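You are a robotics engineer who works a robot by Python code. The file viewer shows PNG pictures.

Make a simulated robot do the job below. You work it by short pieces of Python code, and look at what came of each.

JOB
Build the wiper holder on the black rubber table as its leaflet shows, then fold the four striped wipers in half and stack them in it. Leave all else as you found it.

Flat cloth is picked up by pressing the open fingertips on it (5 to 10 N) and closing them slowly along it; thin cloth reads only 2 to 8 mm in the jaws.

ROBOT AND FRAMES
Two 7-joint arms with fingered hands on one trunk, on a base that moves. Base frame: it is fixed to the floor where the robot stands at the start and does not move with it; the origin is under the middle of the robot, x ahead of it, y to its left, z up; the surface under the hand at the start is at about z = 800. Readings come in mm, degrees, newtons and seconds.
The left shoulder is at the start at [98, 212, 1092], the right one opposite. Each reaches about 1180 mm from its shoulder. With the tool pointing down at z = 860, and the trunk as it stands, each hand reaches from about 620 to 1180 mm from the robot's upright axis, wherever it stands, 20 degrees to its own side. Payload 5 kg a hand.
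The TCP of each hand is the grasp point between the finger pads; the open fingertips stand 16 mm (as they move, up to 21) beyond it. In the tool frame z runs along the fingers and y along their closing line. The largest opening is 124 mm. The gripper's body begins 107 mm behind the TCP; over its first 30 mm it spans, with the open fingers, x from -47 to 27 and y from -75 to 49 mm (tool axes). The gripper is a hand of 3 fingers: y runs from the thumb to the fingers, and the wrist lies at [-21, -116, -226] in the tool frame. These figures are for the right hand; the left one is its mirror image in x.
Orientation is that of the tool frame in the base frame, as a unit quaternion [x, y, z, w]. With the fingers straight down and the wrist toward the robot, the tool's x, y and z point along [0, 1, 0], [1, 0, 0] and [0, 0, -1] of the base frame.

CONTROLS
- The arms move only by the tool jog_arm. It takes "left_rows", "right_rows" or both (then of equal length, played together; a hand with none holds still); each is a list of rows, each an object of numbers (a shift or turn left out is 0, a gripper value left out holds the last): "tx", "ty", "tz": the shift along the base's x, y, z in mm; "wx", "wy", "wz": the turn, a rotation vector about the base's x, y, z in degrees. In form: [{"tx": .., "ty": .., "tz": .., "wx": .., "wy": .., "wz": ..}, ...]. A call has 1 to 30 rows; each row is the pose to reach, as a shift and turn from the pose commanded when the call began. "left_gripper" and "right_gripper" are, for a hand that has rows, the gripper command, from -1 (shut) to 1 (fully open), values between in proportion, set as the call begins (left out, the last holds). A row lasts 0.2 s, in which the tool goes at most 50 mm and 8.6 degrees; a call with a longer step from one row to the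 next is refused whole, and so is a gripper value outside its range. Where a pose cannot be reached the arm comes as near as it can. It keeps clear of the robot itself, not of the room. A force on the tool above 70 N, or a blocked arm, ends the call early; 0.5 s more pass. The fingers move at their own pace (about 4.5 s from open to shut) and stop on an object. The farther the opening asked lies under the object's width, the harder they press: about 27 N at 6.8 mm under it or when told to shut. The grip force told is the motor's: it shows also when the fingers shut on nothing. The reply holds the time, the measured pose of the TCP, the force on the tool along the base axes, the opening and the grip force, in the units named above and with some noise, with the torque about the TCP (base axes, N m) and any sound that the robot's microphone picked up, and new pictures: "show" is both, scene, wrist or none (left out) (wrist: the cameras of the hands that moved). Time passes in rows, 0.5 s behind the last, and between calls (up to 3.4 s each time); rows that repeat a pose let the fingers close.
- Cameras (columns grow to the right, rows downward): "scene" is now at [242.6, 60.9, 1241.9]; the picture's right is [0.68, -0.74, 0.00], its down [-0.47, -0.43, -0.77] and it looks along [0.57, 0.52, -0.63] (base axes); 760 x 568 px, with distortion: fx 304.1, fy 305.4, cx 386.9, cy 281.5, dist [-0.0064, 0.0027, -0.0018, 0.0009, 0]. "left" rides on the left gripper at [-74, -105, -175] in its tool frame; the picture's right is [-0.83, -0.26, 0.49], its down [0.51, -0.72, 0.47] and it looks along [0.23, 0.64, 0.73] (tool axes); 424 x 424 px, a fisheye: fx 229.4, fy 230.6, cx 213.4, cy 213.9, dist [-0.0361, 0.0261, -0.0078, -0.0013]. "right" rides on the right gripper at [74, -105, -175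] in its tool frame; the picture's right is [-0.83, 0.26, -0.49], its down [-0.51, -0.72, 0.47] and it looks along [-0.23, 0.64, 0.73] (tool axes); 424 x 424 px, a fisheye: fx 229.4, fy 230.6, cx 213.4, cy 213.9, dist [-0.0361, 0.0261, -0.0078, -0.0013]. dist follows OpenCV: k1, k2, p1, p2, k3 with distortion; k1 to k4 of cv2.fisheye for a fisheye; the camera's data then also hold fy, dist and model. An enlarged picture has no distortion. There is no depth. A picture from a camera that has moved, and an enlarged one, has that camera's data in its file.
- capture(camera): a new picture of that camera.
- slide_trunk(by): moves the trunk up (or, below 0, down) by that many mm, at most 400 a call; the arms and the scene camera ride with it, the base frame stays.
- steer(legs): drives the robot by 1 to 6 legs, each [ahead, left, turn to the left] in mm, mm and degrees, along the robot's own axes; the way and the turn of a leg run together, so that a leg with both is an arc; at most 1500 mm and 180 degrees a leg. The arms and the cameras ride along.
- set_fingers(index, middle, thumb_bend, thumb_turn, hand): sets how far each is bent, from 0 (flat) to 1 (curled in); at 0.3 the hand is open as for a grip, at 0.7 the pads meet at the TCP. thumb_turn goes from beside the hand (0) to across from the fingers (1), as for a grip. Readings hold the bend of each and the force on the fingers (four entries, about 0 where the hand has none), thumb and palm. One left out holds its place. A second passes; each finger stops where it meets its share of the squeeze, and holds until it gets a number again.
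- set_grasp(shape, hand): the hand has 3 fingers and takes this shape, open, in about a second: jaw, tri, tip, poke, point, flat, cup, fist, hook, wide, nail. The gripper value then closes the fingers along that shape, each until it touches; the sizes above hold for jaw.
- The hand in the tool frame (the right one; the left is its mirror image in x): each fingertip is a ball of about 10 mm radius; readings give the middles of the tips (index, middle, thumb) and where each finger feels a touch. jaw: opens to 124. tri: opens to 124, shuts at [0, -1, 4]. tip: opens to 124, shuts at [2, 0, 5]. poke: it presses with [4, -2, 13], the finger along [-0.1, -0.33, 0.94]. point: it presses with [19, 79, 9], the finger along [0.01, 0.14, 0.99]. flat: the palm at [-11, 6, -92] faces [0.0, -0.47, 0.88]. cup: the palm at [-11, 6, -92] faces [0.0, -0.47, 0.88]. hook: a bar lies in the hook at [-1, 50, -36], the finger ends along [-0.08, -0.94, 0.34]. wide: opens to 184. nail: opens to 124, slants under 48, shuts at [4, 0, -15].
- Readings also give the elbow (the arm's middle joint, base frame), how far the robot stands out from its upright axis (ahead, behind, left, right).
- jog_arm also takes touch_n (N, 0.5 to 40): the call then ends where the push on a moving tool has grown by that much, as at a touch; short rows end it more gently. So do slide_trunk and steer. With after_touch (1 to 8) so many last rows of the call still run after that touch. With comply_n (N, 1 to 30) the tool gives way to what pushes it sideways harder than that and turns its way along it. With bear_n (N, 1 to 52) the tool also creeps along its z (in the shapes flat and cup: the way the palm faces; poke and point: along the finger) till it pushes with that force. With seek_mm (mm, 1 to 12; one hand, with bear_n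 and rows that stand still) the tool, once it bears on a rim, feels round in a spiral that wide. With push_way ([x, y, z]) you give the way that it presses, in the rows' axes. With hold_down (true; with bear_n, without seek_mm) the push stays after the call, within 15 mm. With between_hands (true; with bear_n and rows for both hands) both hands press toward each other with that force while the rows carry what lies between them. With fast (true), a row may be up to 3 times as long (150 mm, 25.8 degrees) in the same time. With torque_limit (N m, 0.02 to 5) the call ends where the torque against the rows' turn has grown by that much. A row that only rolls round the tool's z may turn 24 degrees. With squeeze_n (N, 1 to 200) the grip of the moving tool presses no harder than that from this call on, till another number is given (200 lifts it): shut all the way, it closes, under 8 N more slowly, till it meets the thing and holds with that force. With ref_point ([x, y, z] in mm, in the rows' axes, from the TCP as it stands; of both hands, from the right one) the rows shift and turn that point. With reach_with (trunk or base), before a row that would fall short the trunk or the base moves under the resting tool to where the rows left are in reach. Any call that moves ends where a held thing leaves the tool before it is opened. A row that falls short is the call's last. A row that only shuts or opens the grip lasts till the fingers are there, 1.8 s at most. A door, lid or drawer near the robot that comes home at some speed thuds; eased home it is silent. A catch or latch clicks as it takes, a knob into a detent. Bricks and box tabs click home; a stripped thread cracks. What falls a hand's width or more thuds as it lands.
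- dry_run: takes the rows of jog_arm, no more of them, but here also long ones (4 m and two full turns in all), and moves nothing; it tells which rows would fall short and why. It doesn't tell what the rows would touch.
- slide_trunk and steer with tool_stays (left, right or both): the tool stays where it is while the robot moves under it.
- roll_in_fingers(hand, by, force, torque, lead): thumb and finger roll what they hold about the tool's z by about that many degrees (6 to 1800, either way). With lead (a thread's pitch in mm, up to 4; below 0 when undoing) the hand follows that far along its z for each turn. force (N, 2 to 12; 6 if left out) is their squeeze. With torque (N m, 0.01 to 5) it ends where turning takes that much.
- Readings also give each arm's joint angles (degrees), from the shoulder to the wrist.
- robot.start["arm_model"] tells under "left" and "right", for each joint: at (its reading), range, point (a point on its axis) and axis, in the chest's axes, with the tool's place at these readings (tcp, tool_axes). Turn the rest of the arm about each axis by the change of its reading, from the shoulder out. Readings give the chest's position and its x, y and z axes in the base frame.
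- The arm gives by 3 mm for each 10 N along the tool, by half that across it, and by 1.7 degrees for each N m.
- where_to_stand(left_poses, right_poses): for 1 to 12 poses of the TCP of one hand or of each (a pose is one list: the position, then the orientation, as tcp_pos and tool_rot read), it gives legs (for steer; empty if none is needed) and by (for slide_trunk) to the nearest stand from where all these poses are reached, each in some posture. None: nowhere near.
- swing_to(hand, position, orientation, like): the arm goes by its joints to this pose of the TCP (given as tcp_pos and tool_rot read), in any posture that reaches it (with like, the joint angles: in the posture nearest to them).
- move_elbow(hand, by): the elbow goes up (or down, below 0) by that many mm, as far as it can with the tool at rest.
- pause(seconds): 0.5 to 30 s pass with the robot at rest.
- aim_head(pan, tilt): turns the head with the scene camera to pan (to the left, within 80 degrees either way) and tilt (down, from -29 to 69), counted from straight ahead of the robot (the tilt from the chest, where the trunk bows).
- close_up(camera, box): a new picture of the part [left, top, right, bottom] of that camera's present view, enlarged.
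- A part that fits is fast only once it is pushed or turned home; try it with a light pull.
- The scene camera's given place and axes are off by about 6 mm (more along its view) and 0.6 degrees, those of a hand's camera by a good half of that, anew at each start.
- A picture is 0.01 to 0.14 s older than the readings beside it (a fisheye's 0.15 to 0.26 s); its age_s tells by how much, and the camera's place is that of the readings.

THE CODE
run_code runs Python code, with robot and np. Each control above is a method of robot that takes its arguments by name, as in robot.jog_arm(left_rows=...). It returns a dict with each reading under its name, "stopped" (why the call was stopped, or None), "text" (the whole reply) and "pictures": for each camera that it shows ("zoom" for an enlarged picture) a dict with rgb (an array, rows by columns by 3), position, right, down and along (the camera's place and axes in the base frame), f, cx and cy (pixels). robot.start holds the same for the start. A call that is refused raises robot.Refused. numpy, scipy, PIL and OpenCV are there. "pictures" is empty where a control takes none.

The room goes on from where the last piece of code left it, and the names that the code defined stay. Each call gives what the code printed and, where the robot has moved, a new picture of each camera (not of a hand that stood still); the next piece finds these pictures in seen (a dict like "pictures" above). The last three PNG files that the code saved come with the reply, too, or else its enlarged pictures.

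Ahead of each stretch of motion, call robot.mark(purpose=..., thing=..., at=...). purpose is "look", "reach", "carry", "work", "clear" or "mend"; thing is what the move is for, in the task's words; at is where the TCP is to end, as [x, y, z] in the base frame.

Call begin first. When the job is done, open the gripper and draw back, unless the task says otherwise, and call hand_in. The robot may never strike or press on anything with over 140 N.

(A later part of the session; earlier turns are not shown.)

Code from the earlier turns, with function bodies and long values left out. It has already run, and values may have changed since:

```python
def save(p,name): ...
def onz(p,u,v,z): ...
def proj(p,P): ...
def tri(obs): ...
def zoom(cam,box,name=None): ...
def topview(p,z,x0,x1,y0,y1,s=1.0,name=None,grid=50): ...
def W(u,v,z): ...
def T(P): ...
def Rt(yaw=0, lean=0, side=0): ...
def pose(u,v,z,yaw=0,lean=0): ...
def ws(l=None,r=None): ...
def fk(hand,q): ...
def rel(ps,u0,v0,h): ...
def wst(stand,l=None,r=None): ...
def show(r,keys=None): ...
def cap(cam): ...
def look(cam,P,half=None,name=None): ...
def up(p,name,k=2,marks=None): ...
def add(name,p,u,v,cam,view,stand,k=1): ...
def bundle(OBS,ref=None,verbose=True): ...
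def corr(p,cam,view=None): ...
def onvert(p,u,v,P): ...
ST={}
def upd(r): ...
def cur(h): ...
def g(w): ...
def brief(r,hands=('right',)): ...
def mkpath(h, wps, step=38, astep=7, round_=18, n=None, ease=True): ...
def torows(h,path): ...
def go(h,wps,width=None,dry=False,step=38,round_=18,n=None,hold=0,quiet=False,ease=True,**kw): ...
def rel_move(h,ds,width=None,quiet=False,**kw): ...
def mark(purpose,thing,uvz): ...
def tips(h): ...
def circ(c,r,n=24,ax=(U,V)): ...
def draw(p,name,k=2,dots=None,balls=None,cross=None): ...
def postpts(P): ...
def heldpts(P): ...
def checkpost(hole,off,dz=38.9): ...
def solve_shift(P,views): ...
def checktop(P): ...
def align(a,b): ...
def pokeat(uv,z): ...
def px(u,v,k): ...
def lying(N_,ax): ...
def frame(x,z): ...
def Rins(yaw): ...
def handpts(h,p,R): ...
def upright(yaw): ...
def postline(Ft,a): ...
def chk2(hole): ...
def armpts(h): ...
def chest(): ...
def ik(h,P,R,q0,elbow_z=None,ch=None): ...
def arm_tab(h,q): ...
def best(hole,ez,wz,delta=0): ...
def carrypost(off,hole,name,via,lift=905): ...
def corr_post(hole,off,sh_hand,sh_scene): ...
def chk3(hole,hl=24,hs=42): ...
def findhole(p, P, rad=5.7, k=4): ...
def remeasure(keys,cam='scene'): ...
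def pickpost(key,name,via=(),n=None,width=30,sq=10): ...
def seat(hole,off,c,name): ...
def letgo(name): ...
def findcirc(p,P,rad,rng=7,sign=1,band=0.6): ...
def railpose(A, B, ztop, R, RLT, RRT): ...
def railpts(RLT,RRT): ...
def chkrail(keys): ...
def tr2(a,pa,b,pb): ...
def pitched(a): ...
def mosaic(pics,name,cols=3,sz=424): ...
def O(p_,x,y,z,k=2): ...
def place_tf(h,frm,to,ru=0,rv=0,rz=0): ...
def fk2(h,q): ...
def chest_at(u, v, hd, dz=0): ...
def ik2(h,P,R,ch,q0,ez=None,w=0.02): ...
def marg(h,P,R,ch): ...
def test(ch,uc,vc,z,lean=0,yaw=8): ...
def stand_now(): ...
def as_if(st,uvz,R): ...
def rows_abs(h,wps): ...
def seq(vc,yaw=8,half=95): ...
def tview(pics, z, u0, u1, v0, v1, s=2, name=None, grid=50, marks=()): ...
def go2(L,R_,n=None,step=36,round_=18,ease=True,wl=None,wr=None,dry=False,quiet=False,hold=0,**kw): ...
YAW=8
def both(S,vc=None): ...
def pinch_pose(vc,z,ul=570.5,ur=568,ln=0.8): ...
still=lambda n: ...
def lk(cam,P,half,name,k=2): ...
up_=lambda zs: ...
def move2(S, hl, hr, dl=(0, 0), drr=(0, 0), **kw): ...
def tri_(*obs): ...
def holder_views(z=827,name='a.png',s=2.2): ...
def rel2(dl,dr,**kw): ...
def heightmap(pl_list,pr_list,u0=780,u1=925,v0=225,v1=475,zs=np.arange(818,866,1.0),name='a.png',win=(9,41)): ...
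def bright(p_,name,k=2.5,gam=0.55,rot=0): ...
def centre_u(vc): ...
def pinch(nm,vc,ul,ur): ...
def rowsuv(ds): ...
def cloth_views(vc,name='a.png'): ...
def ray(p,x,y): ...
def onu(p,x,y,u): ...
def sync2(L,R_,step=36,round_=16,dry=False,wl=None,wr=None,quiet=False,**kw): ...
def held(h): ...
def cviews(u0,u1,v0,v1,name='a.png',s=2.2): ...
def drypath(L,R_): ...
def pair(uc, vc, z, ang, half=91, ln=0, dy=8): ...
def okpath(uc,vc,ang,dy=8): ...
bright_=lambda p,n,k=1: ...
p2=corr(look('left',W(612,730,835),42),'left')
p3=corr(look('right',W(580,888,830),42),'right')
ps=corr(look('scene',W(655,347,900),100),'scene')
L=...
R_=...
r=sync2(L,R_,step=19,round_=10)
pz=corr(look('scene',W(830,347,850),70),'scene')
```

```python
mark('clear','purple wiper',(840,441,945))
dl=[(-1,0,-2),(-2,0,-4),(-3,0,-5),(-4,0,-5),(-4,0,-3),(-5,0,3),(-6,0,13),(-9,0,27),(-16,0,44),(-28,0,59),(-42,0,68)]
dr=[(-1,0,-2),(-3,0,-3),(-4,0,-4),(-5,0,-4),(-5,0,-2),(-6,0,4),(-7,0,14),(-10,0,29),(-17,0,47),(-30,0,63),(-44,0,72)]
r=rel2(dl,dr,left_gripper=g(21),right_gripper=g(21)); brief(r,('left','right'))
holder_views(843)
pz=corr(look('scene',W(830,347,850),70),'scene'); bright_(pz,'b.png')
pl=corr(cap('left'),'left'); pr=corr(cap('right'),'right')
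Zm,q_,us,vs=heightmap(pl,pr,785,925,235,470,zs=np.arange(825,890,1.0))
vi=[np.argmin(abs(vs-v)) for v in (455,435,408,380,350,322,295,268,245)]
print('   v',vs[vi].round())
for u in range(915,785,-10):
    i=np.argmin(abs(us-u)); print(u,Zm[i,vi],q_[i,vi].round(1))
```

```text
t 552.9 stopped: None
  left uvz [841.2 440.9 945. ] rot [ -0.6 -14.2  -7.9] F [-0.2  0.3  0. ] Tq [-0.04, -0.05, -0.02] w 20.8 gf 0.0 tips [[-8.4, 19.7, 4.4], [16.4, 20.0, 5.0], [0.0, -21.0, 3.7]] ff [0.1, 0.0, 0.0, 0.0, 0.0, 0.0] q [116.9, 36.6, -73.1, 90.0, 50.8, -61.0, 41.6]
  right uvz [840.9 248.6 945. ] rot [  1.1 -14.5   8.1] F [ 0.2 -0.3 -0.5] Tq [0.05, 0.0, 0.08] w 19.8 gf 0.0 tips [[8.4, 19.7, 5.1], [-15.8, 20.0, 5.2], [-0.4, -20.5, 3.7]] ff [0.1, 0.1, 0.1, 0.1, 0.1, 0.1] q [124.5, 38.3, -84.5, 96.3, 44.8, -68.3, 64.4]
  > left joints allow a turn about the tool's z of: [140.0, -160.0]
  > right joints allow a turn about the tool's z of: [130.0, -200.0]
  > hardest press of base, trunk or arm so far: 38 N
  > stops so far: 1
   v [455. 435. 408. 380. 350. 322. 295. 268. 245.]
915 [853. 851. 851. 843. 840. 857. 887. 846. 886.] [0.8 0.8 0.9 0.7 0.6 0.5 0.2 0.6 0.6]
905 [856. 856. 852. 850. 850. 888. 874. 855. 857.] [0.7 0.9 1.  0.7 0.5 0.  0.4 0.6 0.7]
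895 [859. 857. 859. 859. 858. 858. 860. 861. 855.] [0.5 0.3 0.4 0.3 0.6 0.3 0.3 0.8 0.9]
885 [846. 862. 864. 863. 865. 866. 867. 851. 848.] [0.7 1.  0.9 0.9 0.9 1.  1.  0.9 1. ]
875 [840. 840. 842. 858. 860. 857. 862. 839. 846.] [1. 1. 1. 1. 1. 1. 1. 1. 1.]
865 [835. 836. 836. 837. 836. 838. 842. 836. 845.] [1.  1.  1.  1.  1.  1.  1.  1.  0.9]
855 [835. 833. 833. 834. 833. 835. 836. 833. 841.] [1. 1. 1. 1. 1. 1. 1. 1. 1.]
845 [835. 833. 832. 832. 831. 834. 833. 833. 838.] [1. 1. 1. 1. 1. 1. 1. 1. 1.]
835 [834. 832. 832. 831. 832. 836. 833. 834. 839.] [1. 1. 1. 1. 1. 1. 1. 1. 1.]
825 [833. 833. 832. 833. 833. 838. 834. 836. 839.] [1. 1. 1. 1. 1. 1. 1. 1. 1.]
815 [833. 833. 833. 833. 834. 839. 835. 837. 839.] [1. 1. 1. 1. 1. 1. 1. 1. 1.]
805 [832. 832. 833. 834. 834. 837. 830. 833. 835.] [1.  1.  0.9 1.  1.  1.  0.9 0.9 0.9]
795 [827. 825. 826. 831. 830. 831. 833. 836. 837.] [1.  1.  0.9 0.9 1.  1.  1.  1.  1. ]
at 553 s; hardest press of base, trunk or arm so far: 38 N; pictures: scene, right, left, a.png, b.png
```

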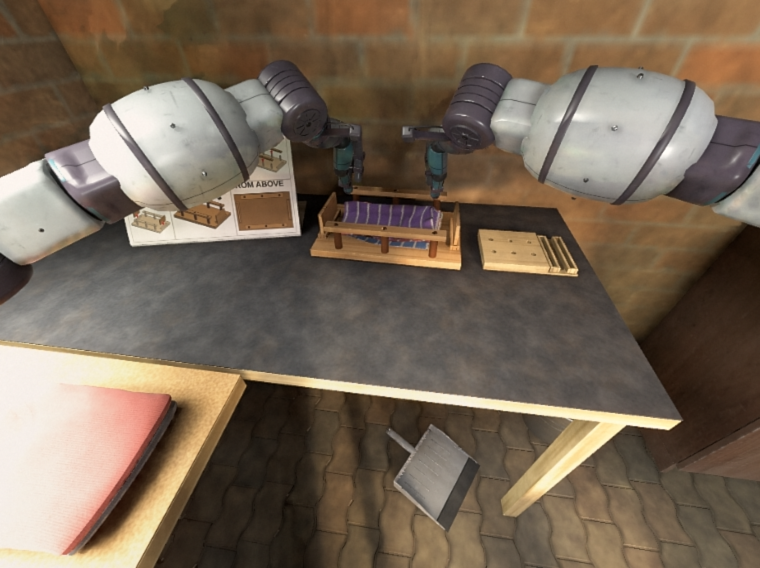

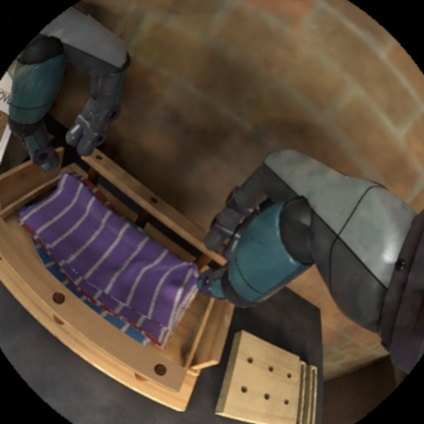

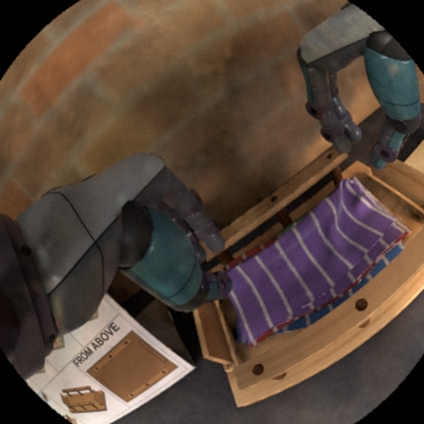

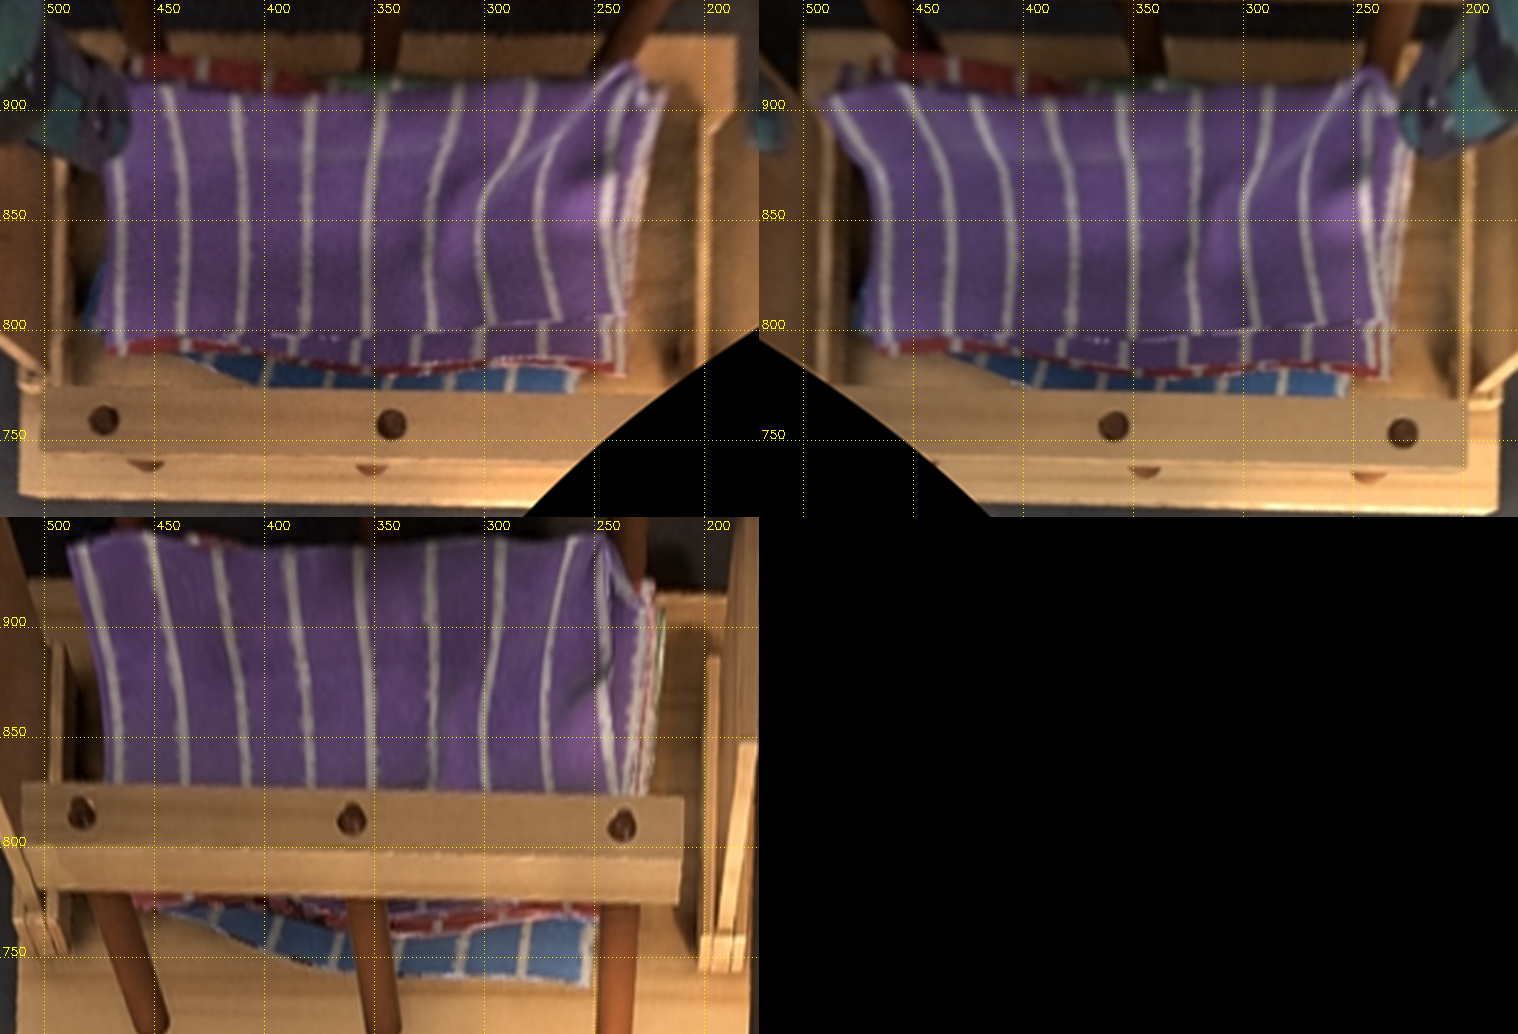

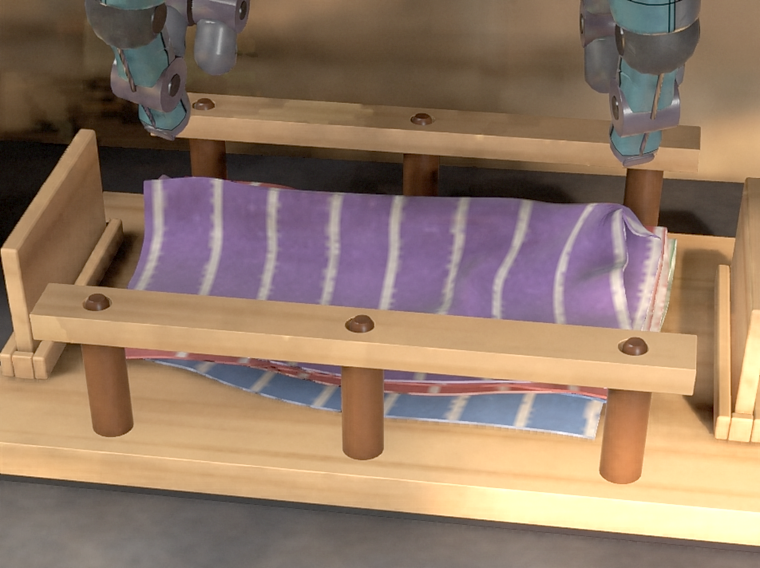

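```python
mark('work','stack of wipers',(880,436,852))
L=[((868,438,910),Rt(-YAW,14)),((877,436,885),Rt(-YAW,14)),((881,436,857),Rt(-YAW,14))]
R_=[((868,252,910),Rt(YAW,14)),((877,254,885),Rt(YAW,14)),((881,254,857),Rt(YAW,14))]
r=sync2(L,R_,step=14,round_=8,wl=4,wr=4,quiet=True); print(r['stopped'],T(r['left_wrist_force']),T(r['right_wrist_force']))
r=robot.jog_arm(left_rows=still(6),right_rows=still(6),bear_n=4); upd(r); brief(r,('left','right'))
pz=corr(look('scene',W(830,347,850),70),'scene'); bright_(pz,'b.png')
```

```text
elbows [ 357.  734. 1010.] [ 471. -156. 1059.]
None [-0.5 -0.1  0. ] [ 0.1 -0.5  0.4]
t 557.2 stopped: None
  left uvz [882.5 435.4 850.7] rot [ -1.1 -14.1  -7.9] F [-1.   0.1  1.6] Tq [-0.01, -0.05, 0.0] w 5.3 gf 0.0 tips [[-9.0, 11.6, 5.5], [15.9, 11.9, 5.7], [0.4, -12.9, 3.6]] ff [0.0, 0.0, 0.1, 0.1, 0.0, 0.0] q [111.5, 32.5, -74.9, 81.4, 46.7, -53.0, 40.6]
  right uvz [882.9 255.1 848.6] rot [  1.1 -13.7   8.1] F [ 0.4 -0.6  1.7] Tq [0.02, 0.08, 0.1] w 5.3 gf 0.1 tips [[8.6, 12.0, 4.3], [-14.6, 11.7, 3.4], [-0.3, -13.7, 3.3]] ff [0.0, 0.2, 0.0, 0.0, 0.1, 0.0] q [118.8, 34.8, -87.3, 87.6, 40.0, -60.5, 64.9]
  > left joints allow a turn about the tool's z of: [100.0, -140.0]
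  > right joints allow a turn about the tool's z of: [140.0, -140.0]
  > hardest press of base, trunk or arm so far: 38 N
  > stops so far: 1
at 557 s; hardest press of base, trunk or arm so far: 38 N; pictures: scene, right, left, b.png
```

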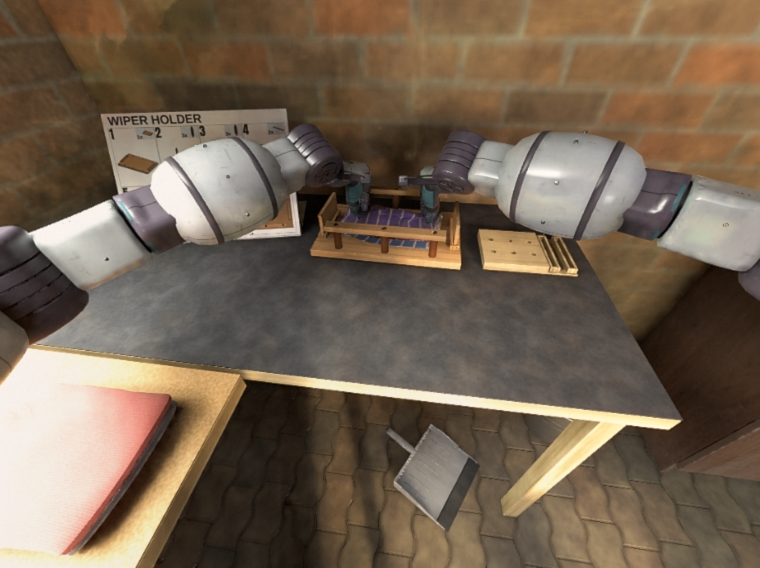

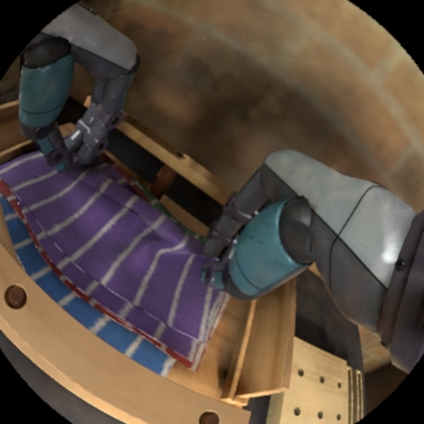

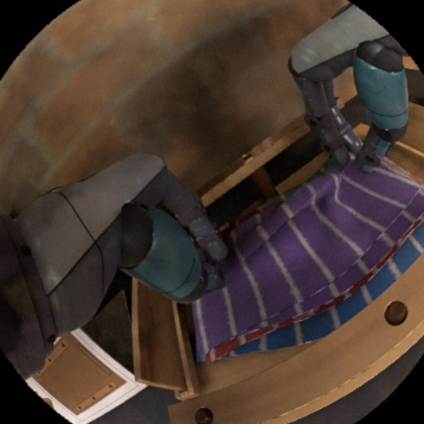

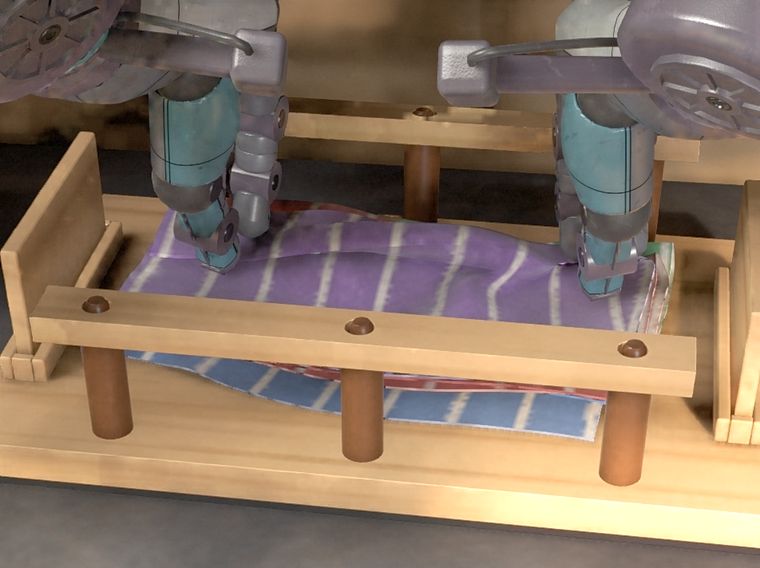

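```python
p1=corr(look('scene',W(935,347,870),45),'scene'); bright_(p1,'a.png')
p2=corr(look('left',W(930,290,875),55),'left'); bright_(p2,'b.png',2)
p3=corr(look('right',W(930,400,875),55),'right'); bright_(p3,'c.png',2)
```

```text
at 557 s; hardest press of base, trunk or arm so far: 38 N; pictures: a.png, b.png, c.png
```

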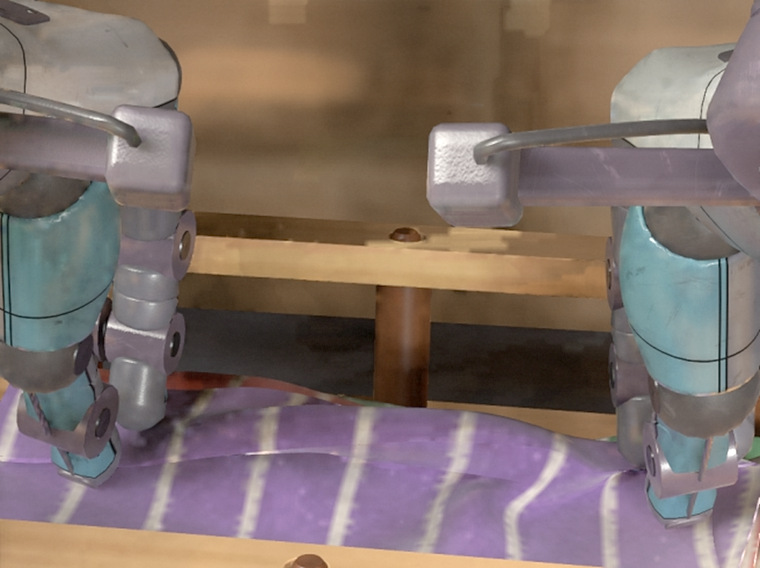

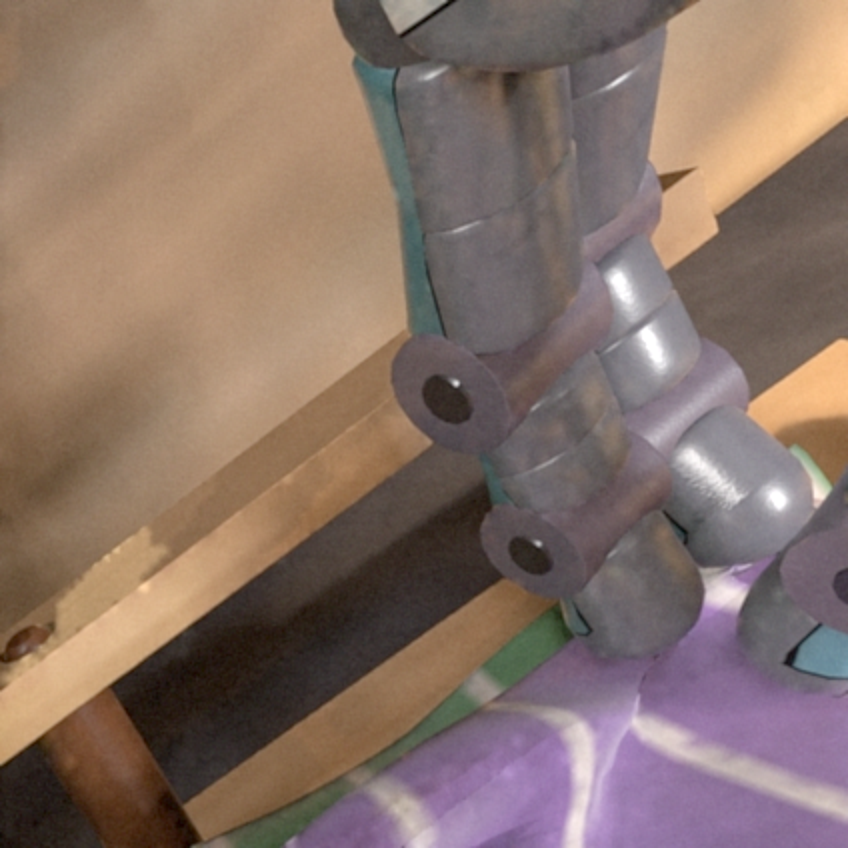

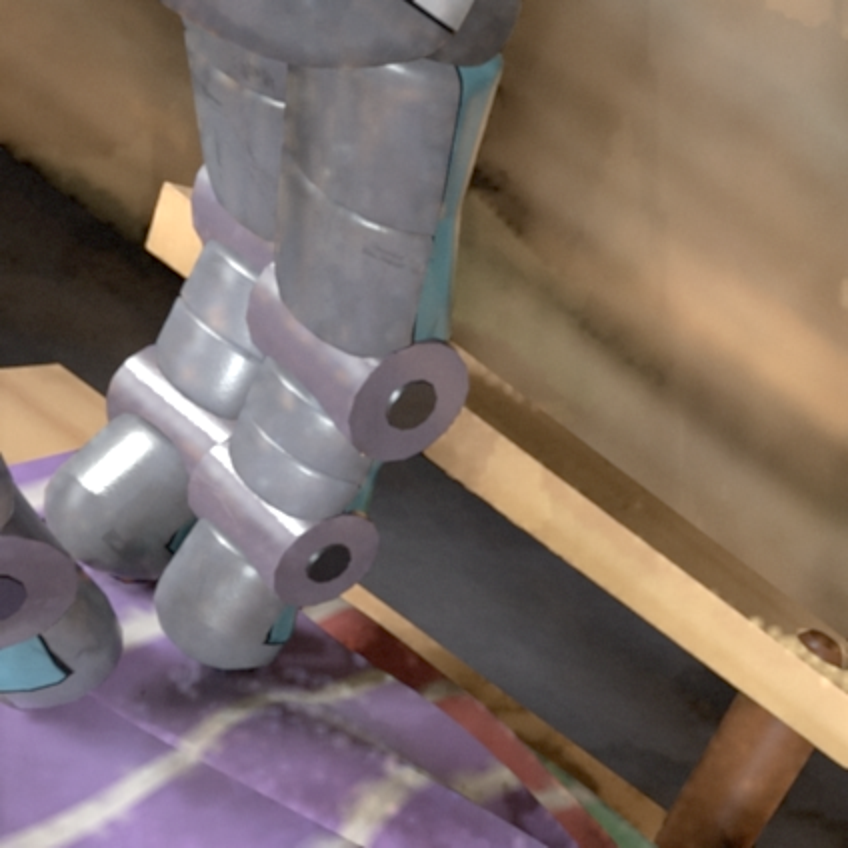

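```python
lk('scene',(830,347,850),70,'a.png',2)
lk('left',(920,347,878),90,'b.png',2)
lk('right',(920,347,878),90,'c.png',2)
for h in ('left','right'):
    print(h,T(np.array(ST[h+'_tcp_pos'])),ST[h+'_finger forces'],T(np.array(ST[h+'_wrist_force'])),ST[h+'_fingertips'],ST.get(h+'_touch'))
```

```text
left [882.5 435.4 850.7] [0.0, 0.0, 0.1, 0.1, 0.0, 0.0] [-1.   0.1  1.6] [[-9.0, 11.6, 5.5], [15.9, 11.9, 5.7], [0.4, -12.9, 3.6]] [None, None, [-4.8, -26.2, 15.2]]
right [882.9 255.1 848.6] [0.0, 0.2, 0.0, 0.0, 0.1, 0.0] [ 0.4 -0.6  1.7] [[8.6, 12.0, 4.3], [-14.6, 11.7, 3.4], [-0.3, -13.7, 3.3]] [None, None, [5.4, -30.8, 15.4]]
at 557 s; hardest press of base, trunk or arm so far: 38 N; pictures: a.png, b.png, c.png
```

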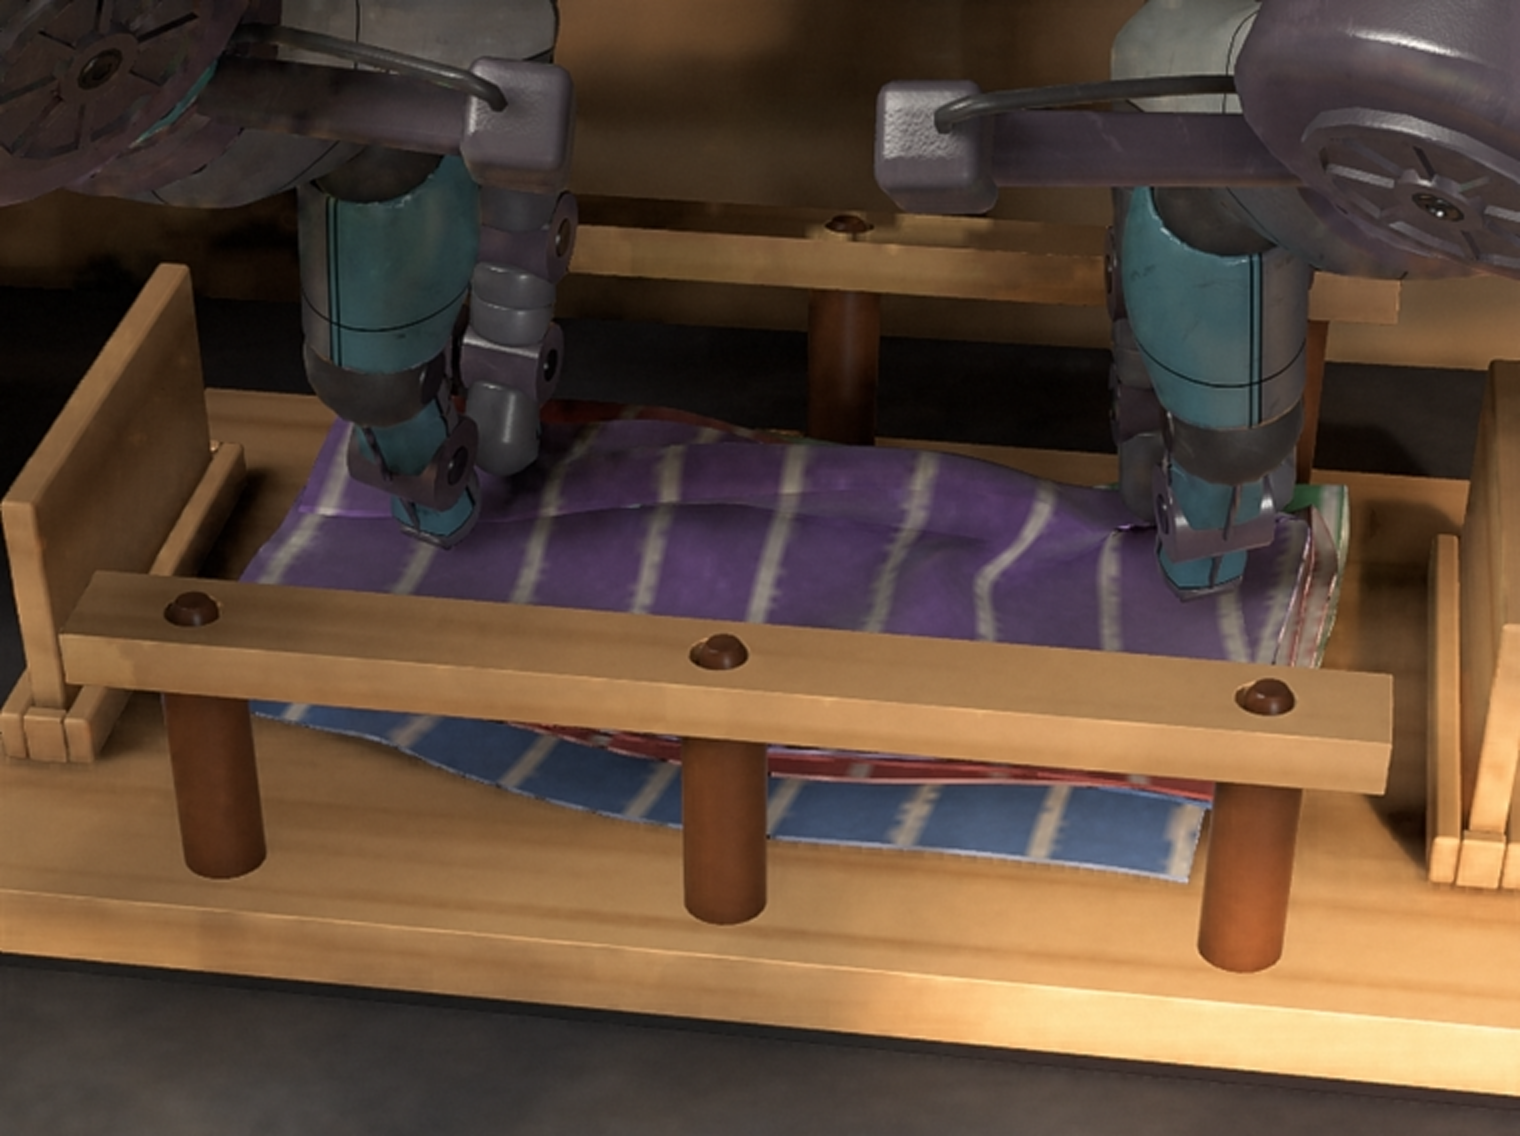

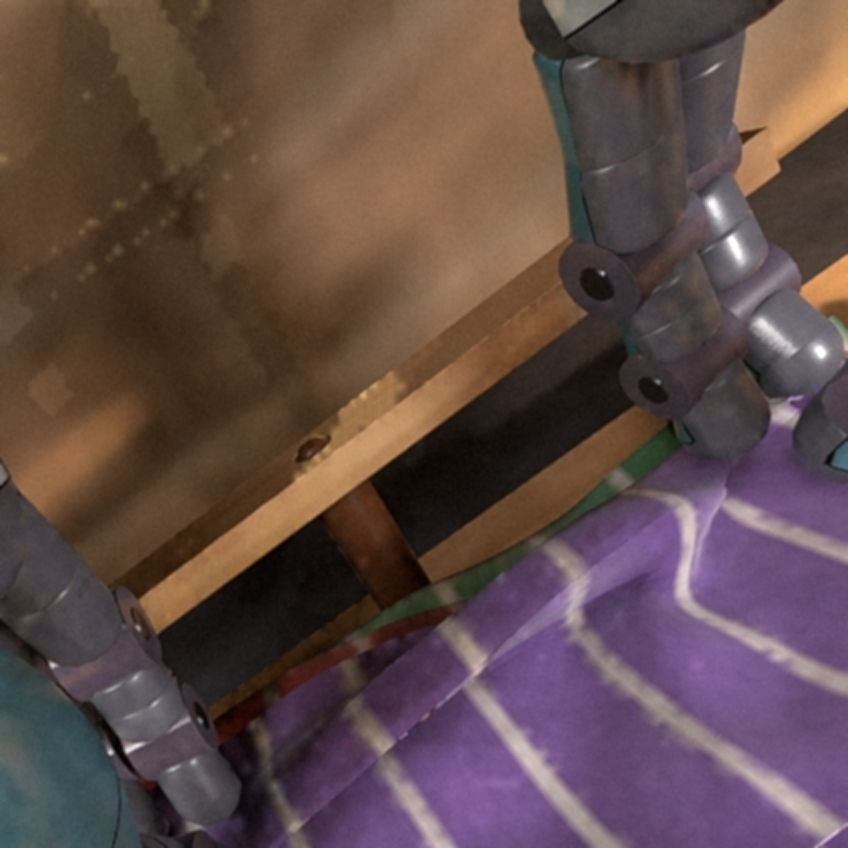

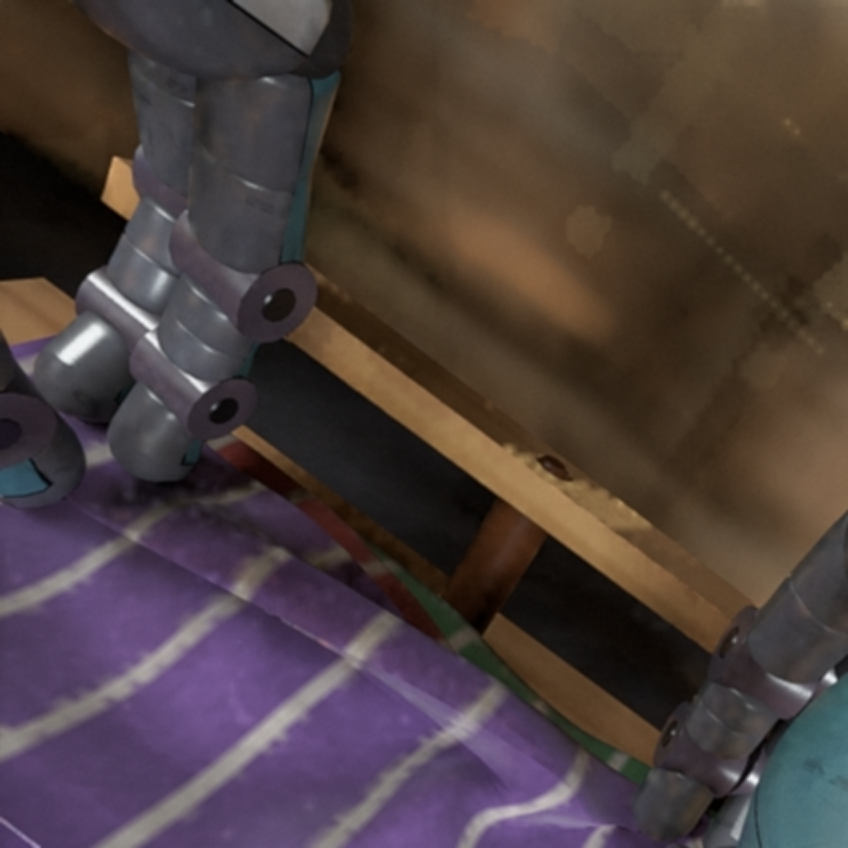

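```python
mark('clear','striped wipers',(835,345,950))
ds=[(-2,0,0.5),(-5,0,2.5),(-8,0,6),(-12,0,13),(-17,0,25),(-24,0,45),(-33,0,70),(-42,0,90),(-47,0,100)]
r=rel2(ds,ds); brief(r,('left','right'))
lk('scene',(830,347,850),70,'a.png',2)
lk('left',(880,347,860),100,'b.png',2)
lk('right',(880,347,860),100,'c.png',2)
```

```text
t 559.6 stopped: None
  left uvz [835.9 435.7 949.7] rot [ -1.1 -14.2  -7.9] F [-0.5  0.5  0.1] Tq [-0.05, -0.08, -0.03] w 5.9 gf 0.0 tips [[-8.6, 11.7, 4.6], [15.6, 11.3, 3.5], [0.4, -12.9, 3.6]] ff [0.0, 0.0, 0.0, 0.0, 0.0, 0.0] q [116.4, 36.6, -71.8, 91.0, 50.7, -62.1, 41.8]
  right uvz [836.5 254.5 948. ] rot [  1.1 -13.7   8.1] F [ 0.7 -0.7  0.2] Tq [0.06, 0.14, 0.14] w 6.3 gf 0.1 tips [[8.6, 12.0, 4.3], [-14.6, 11.7, 3.4], [-0.3, -13.7, 3.3]] ff [0.1, 0.0, 0.0, 0.1, 0.1, 0.0] q [125.0, 37.8, -84.5, 96.4, 45.7, -69.3, 64.4]
  > left joints allow a turn about the tool's z of: [150.0, -150.0]
  > right joints allow a turn about the tool's z of: [130.0, -200.0]
  > hardest press of base, trunk or arm so far: 38 N
  > stops so far: 1
at 560 s; hardest press of base, trunk or arm so far: 38 N; pictures: scene, right, left, a.png, b.png, c.png
```

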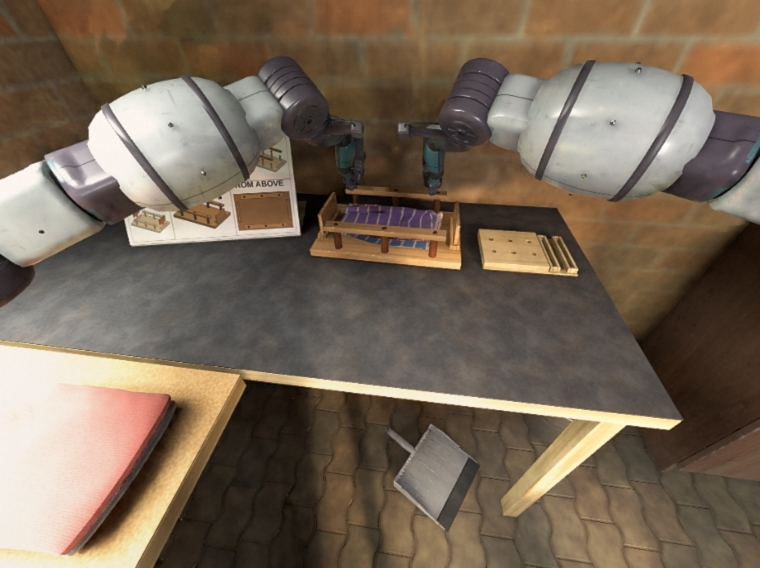

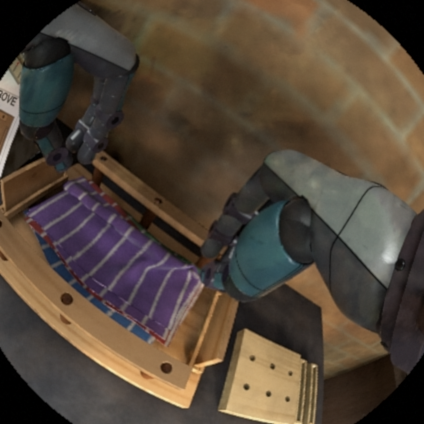

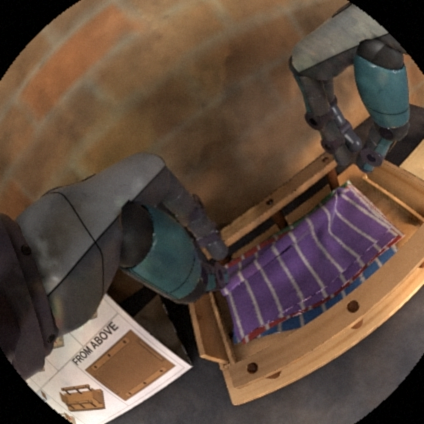

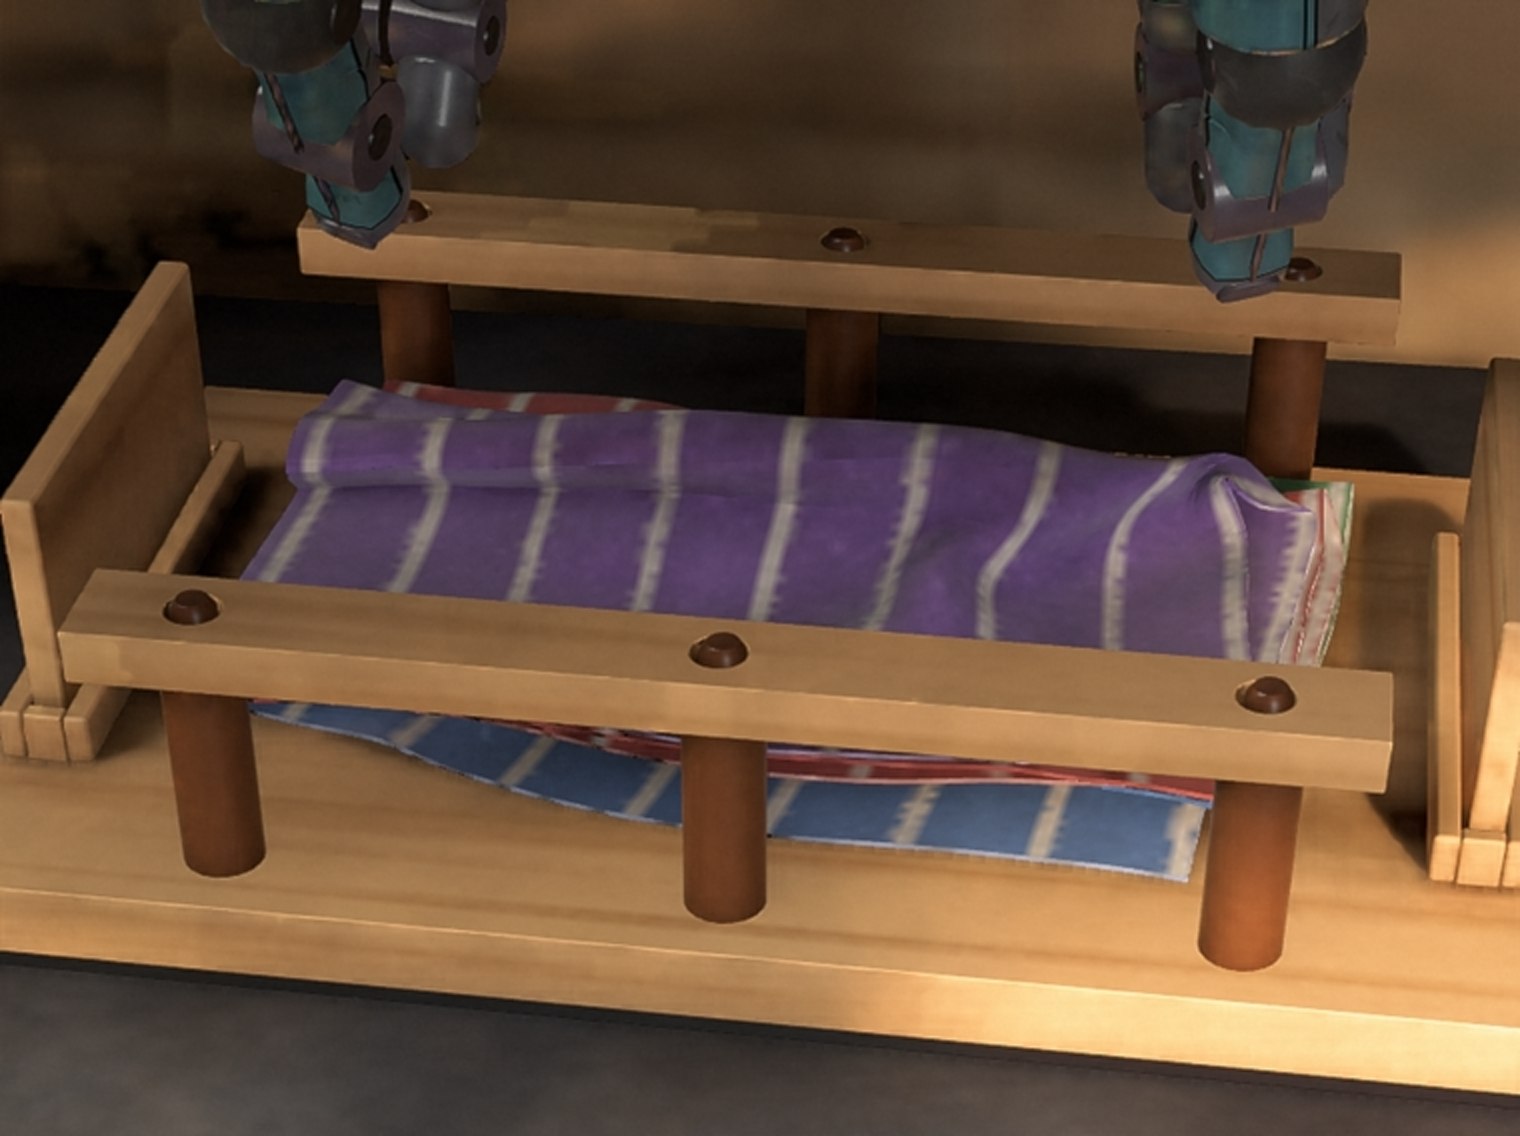

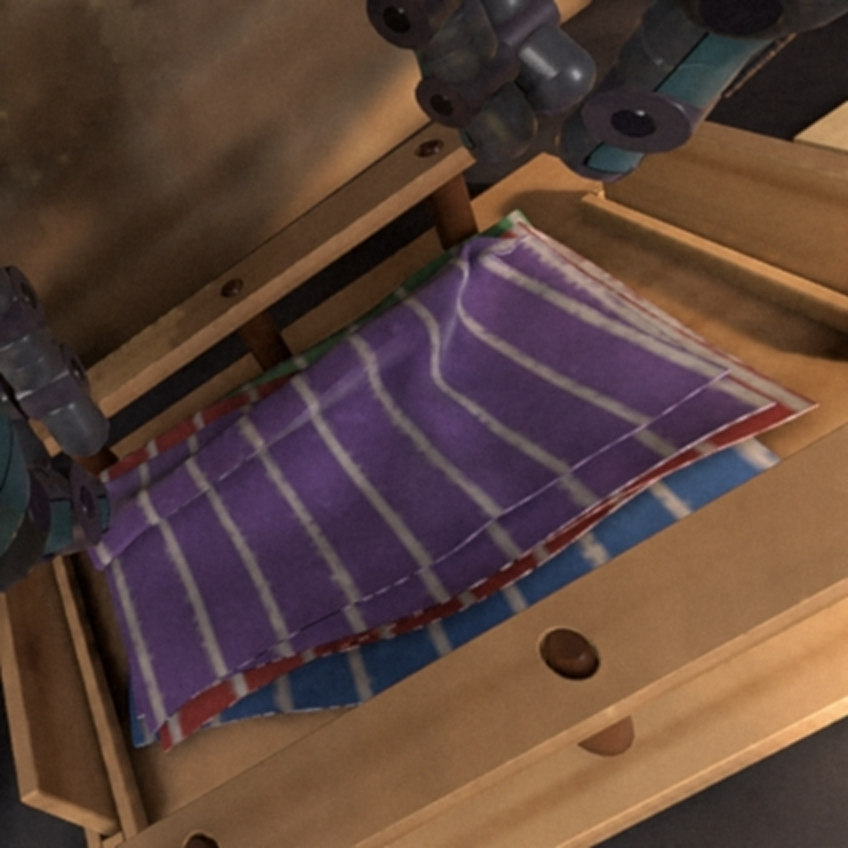

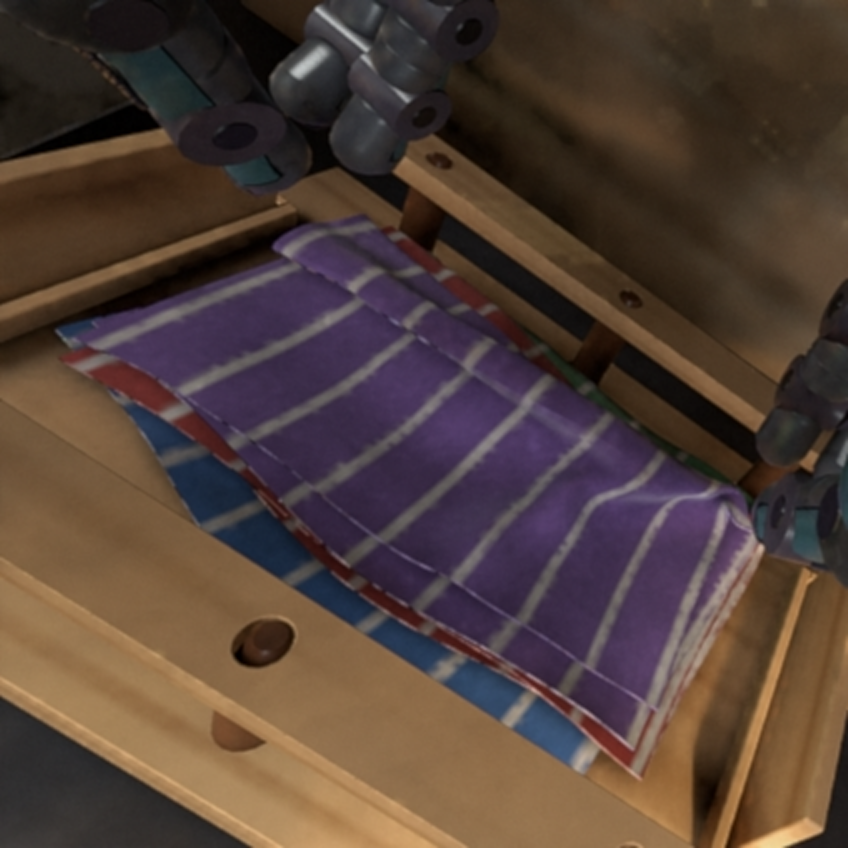

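```python
holder_views(838,'a.png')
lk('right',(880,440,850),40,'b.png',2)
lk('left',(880,250,850),40,'c.png',2)
```

```text
at 560 s; hardest press of base, trunk or arm so far: 38 N; pictures: a.png, b.png, c.png
```

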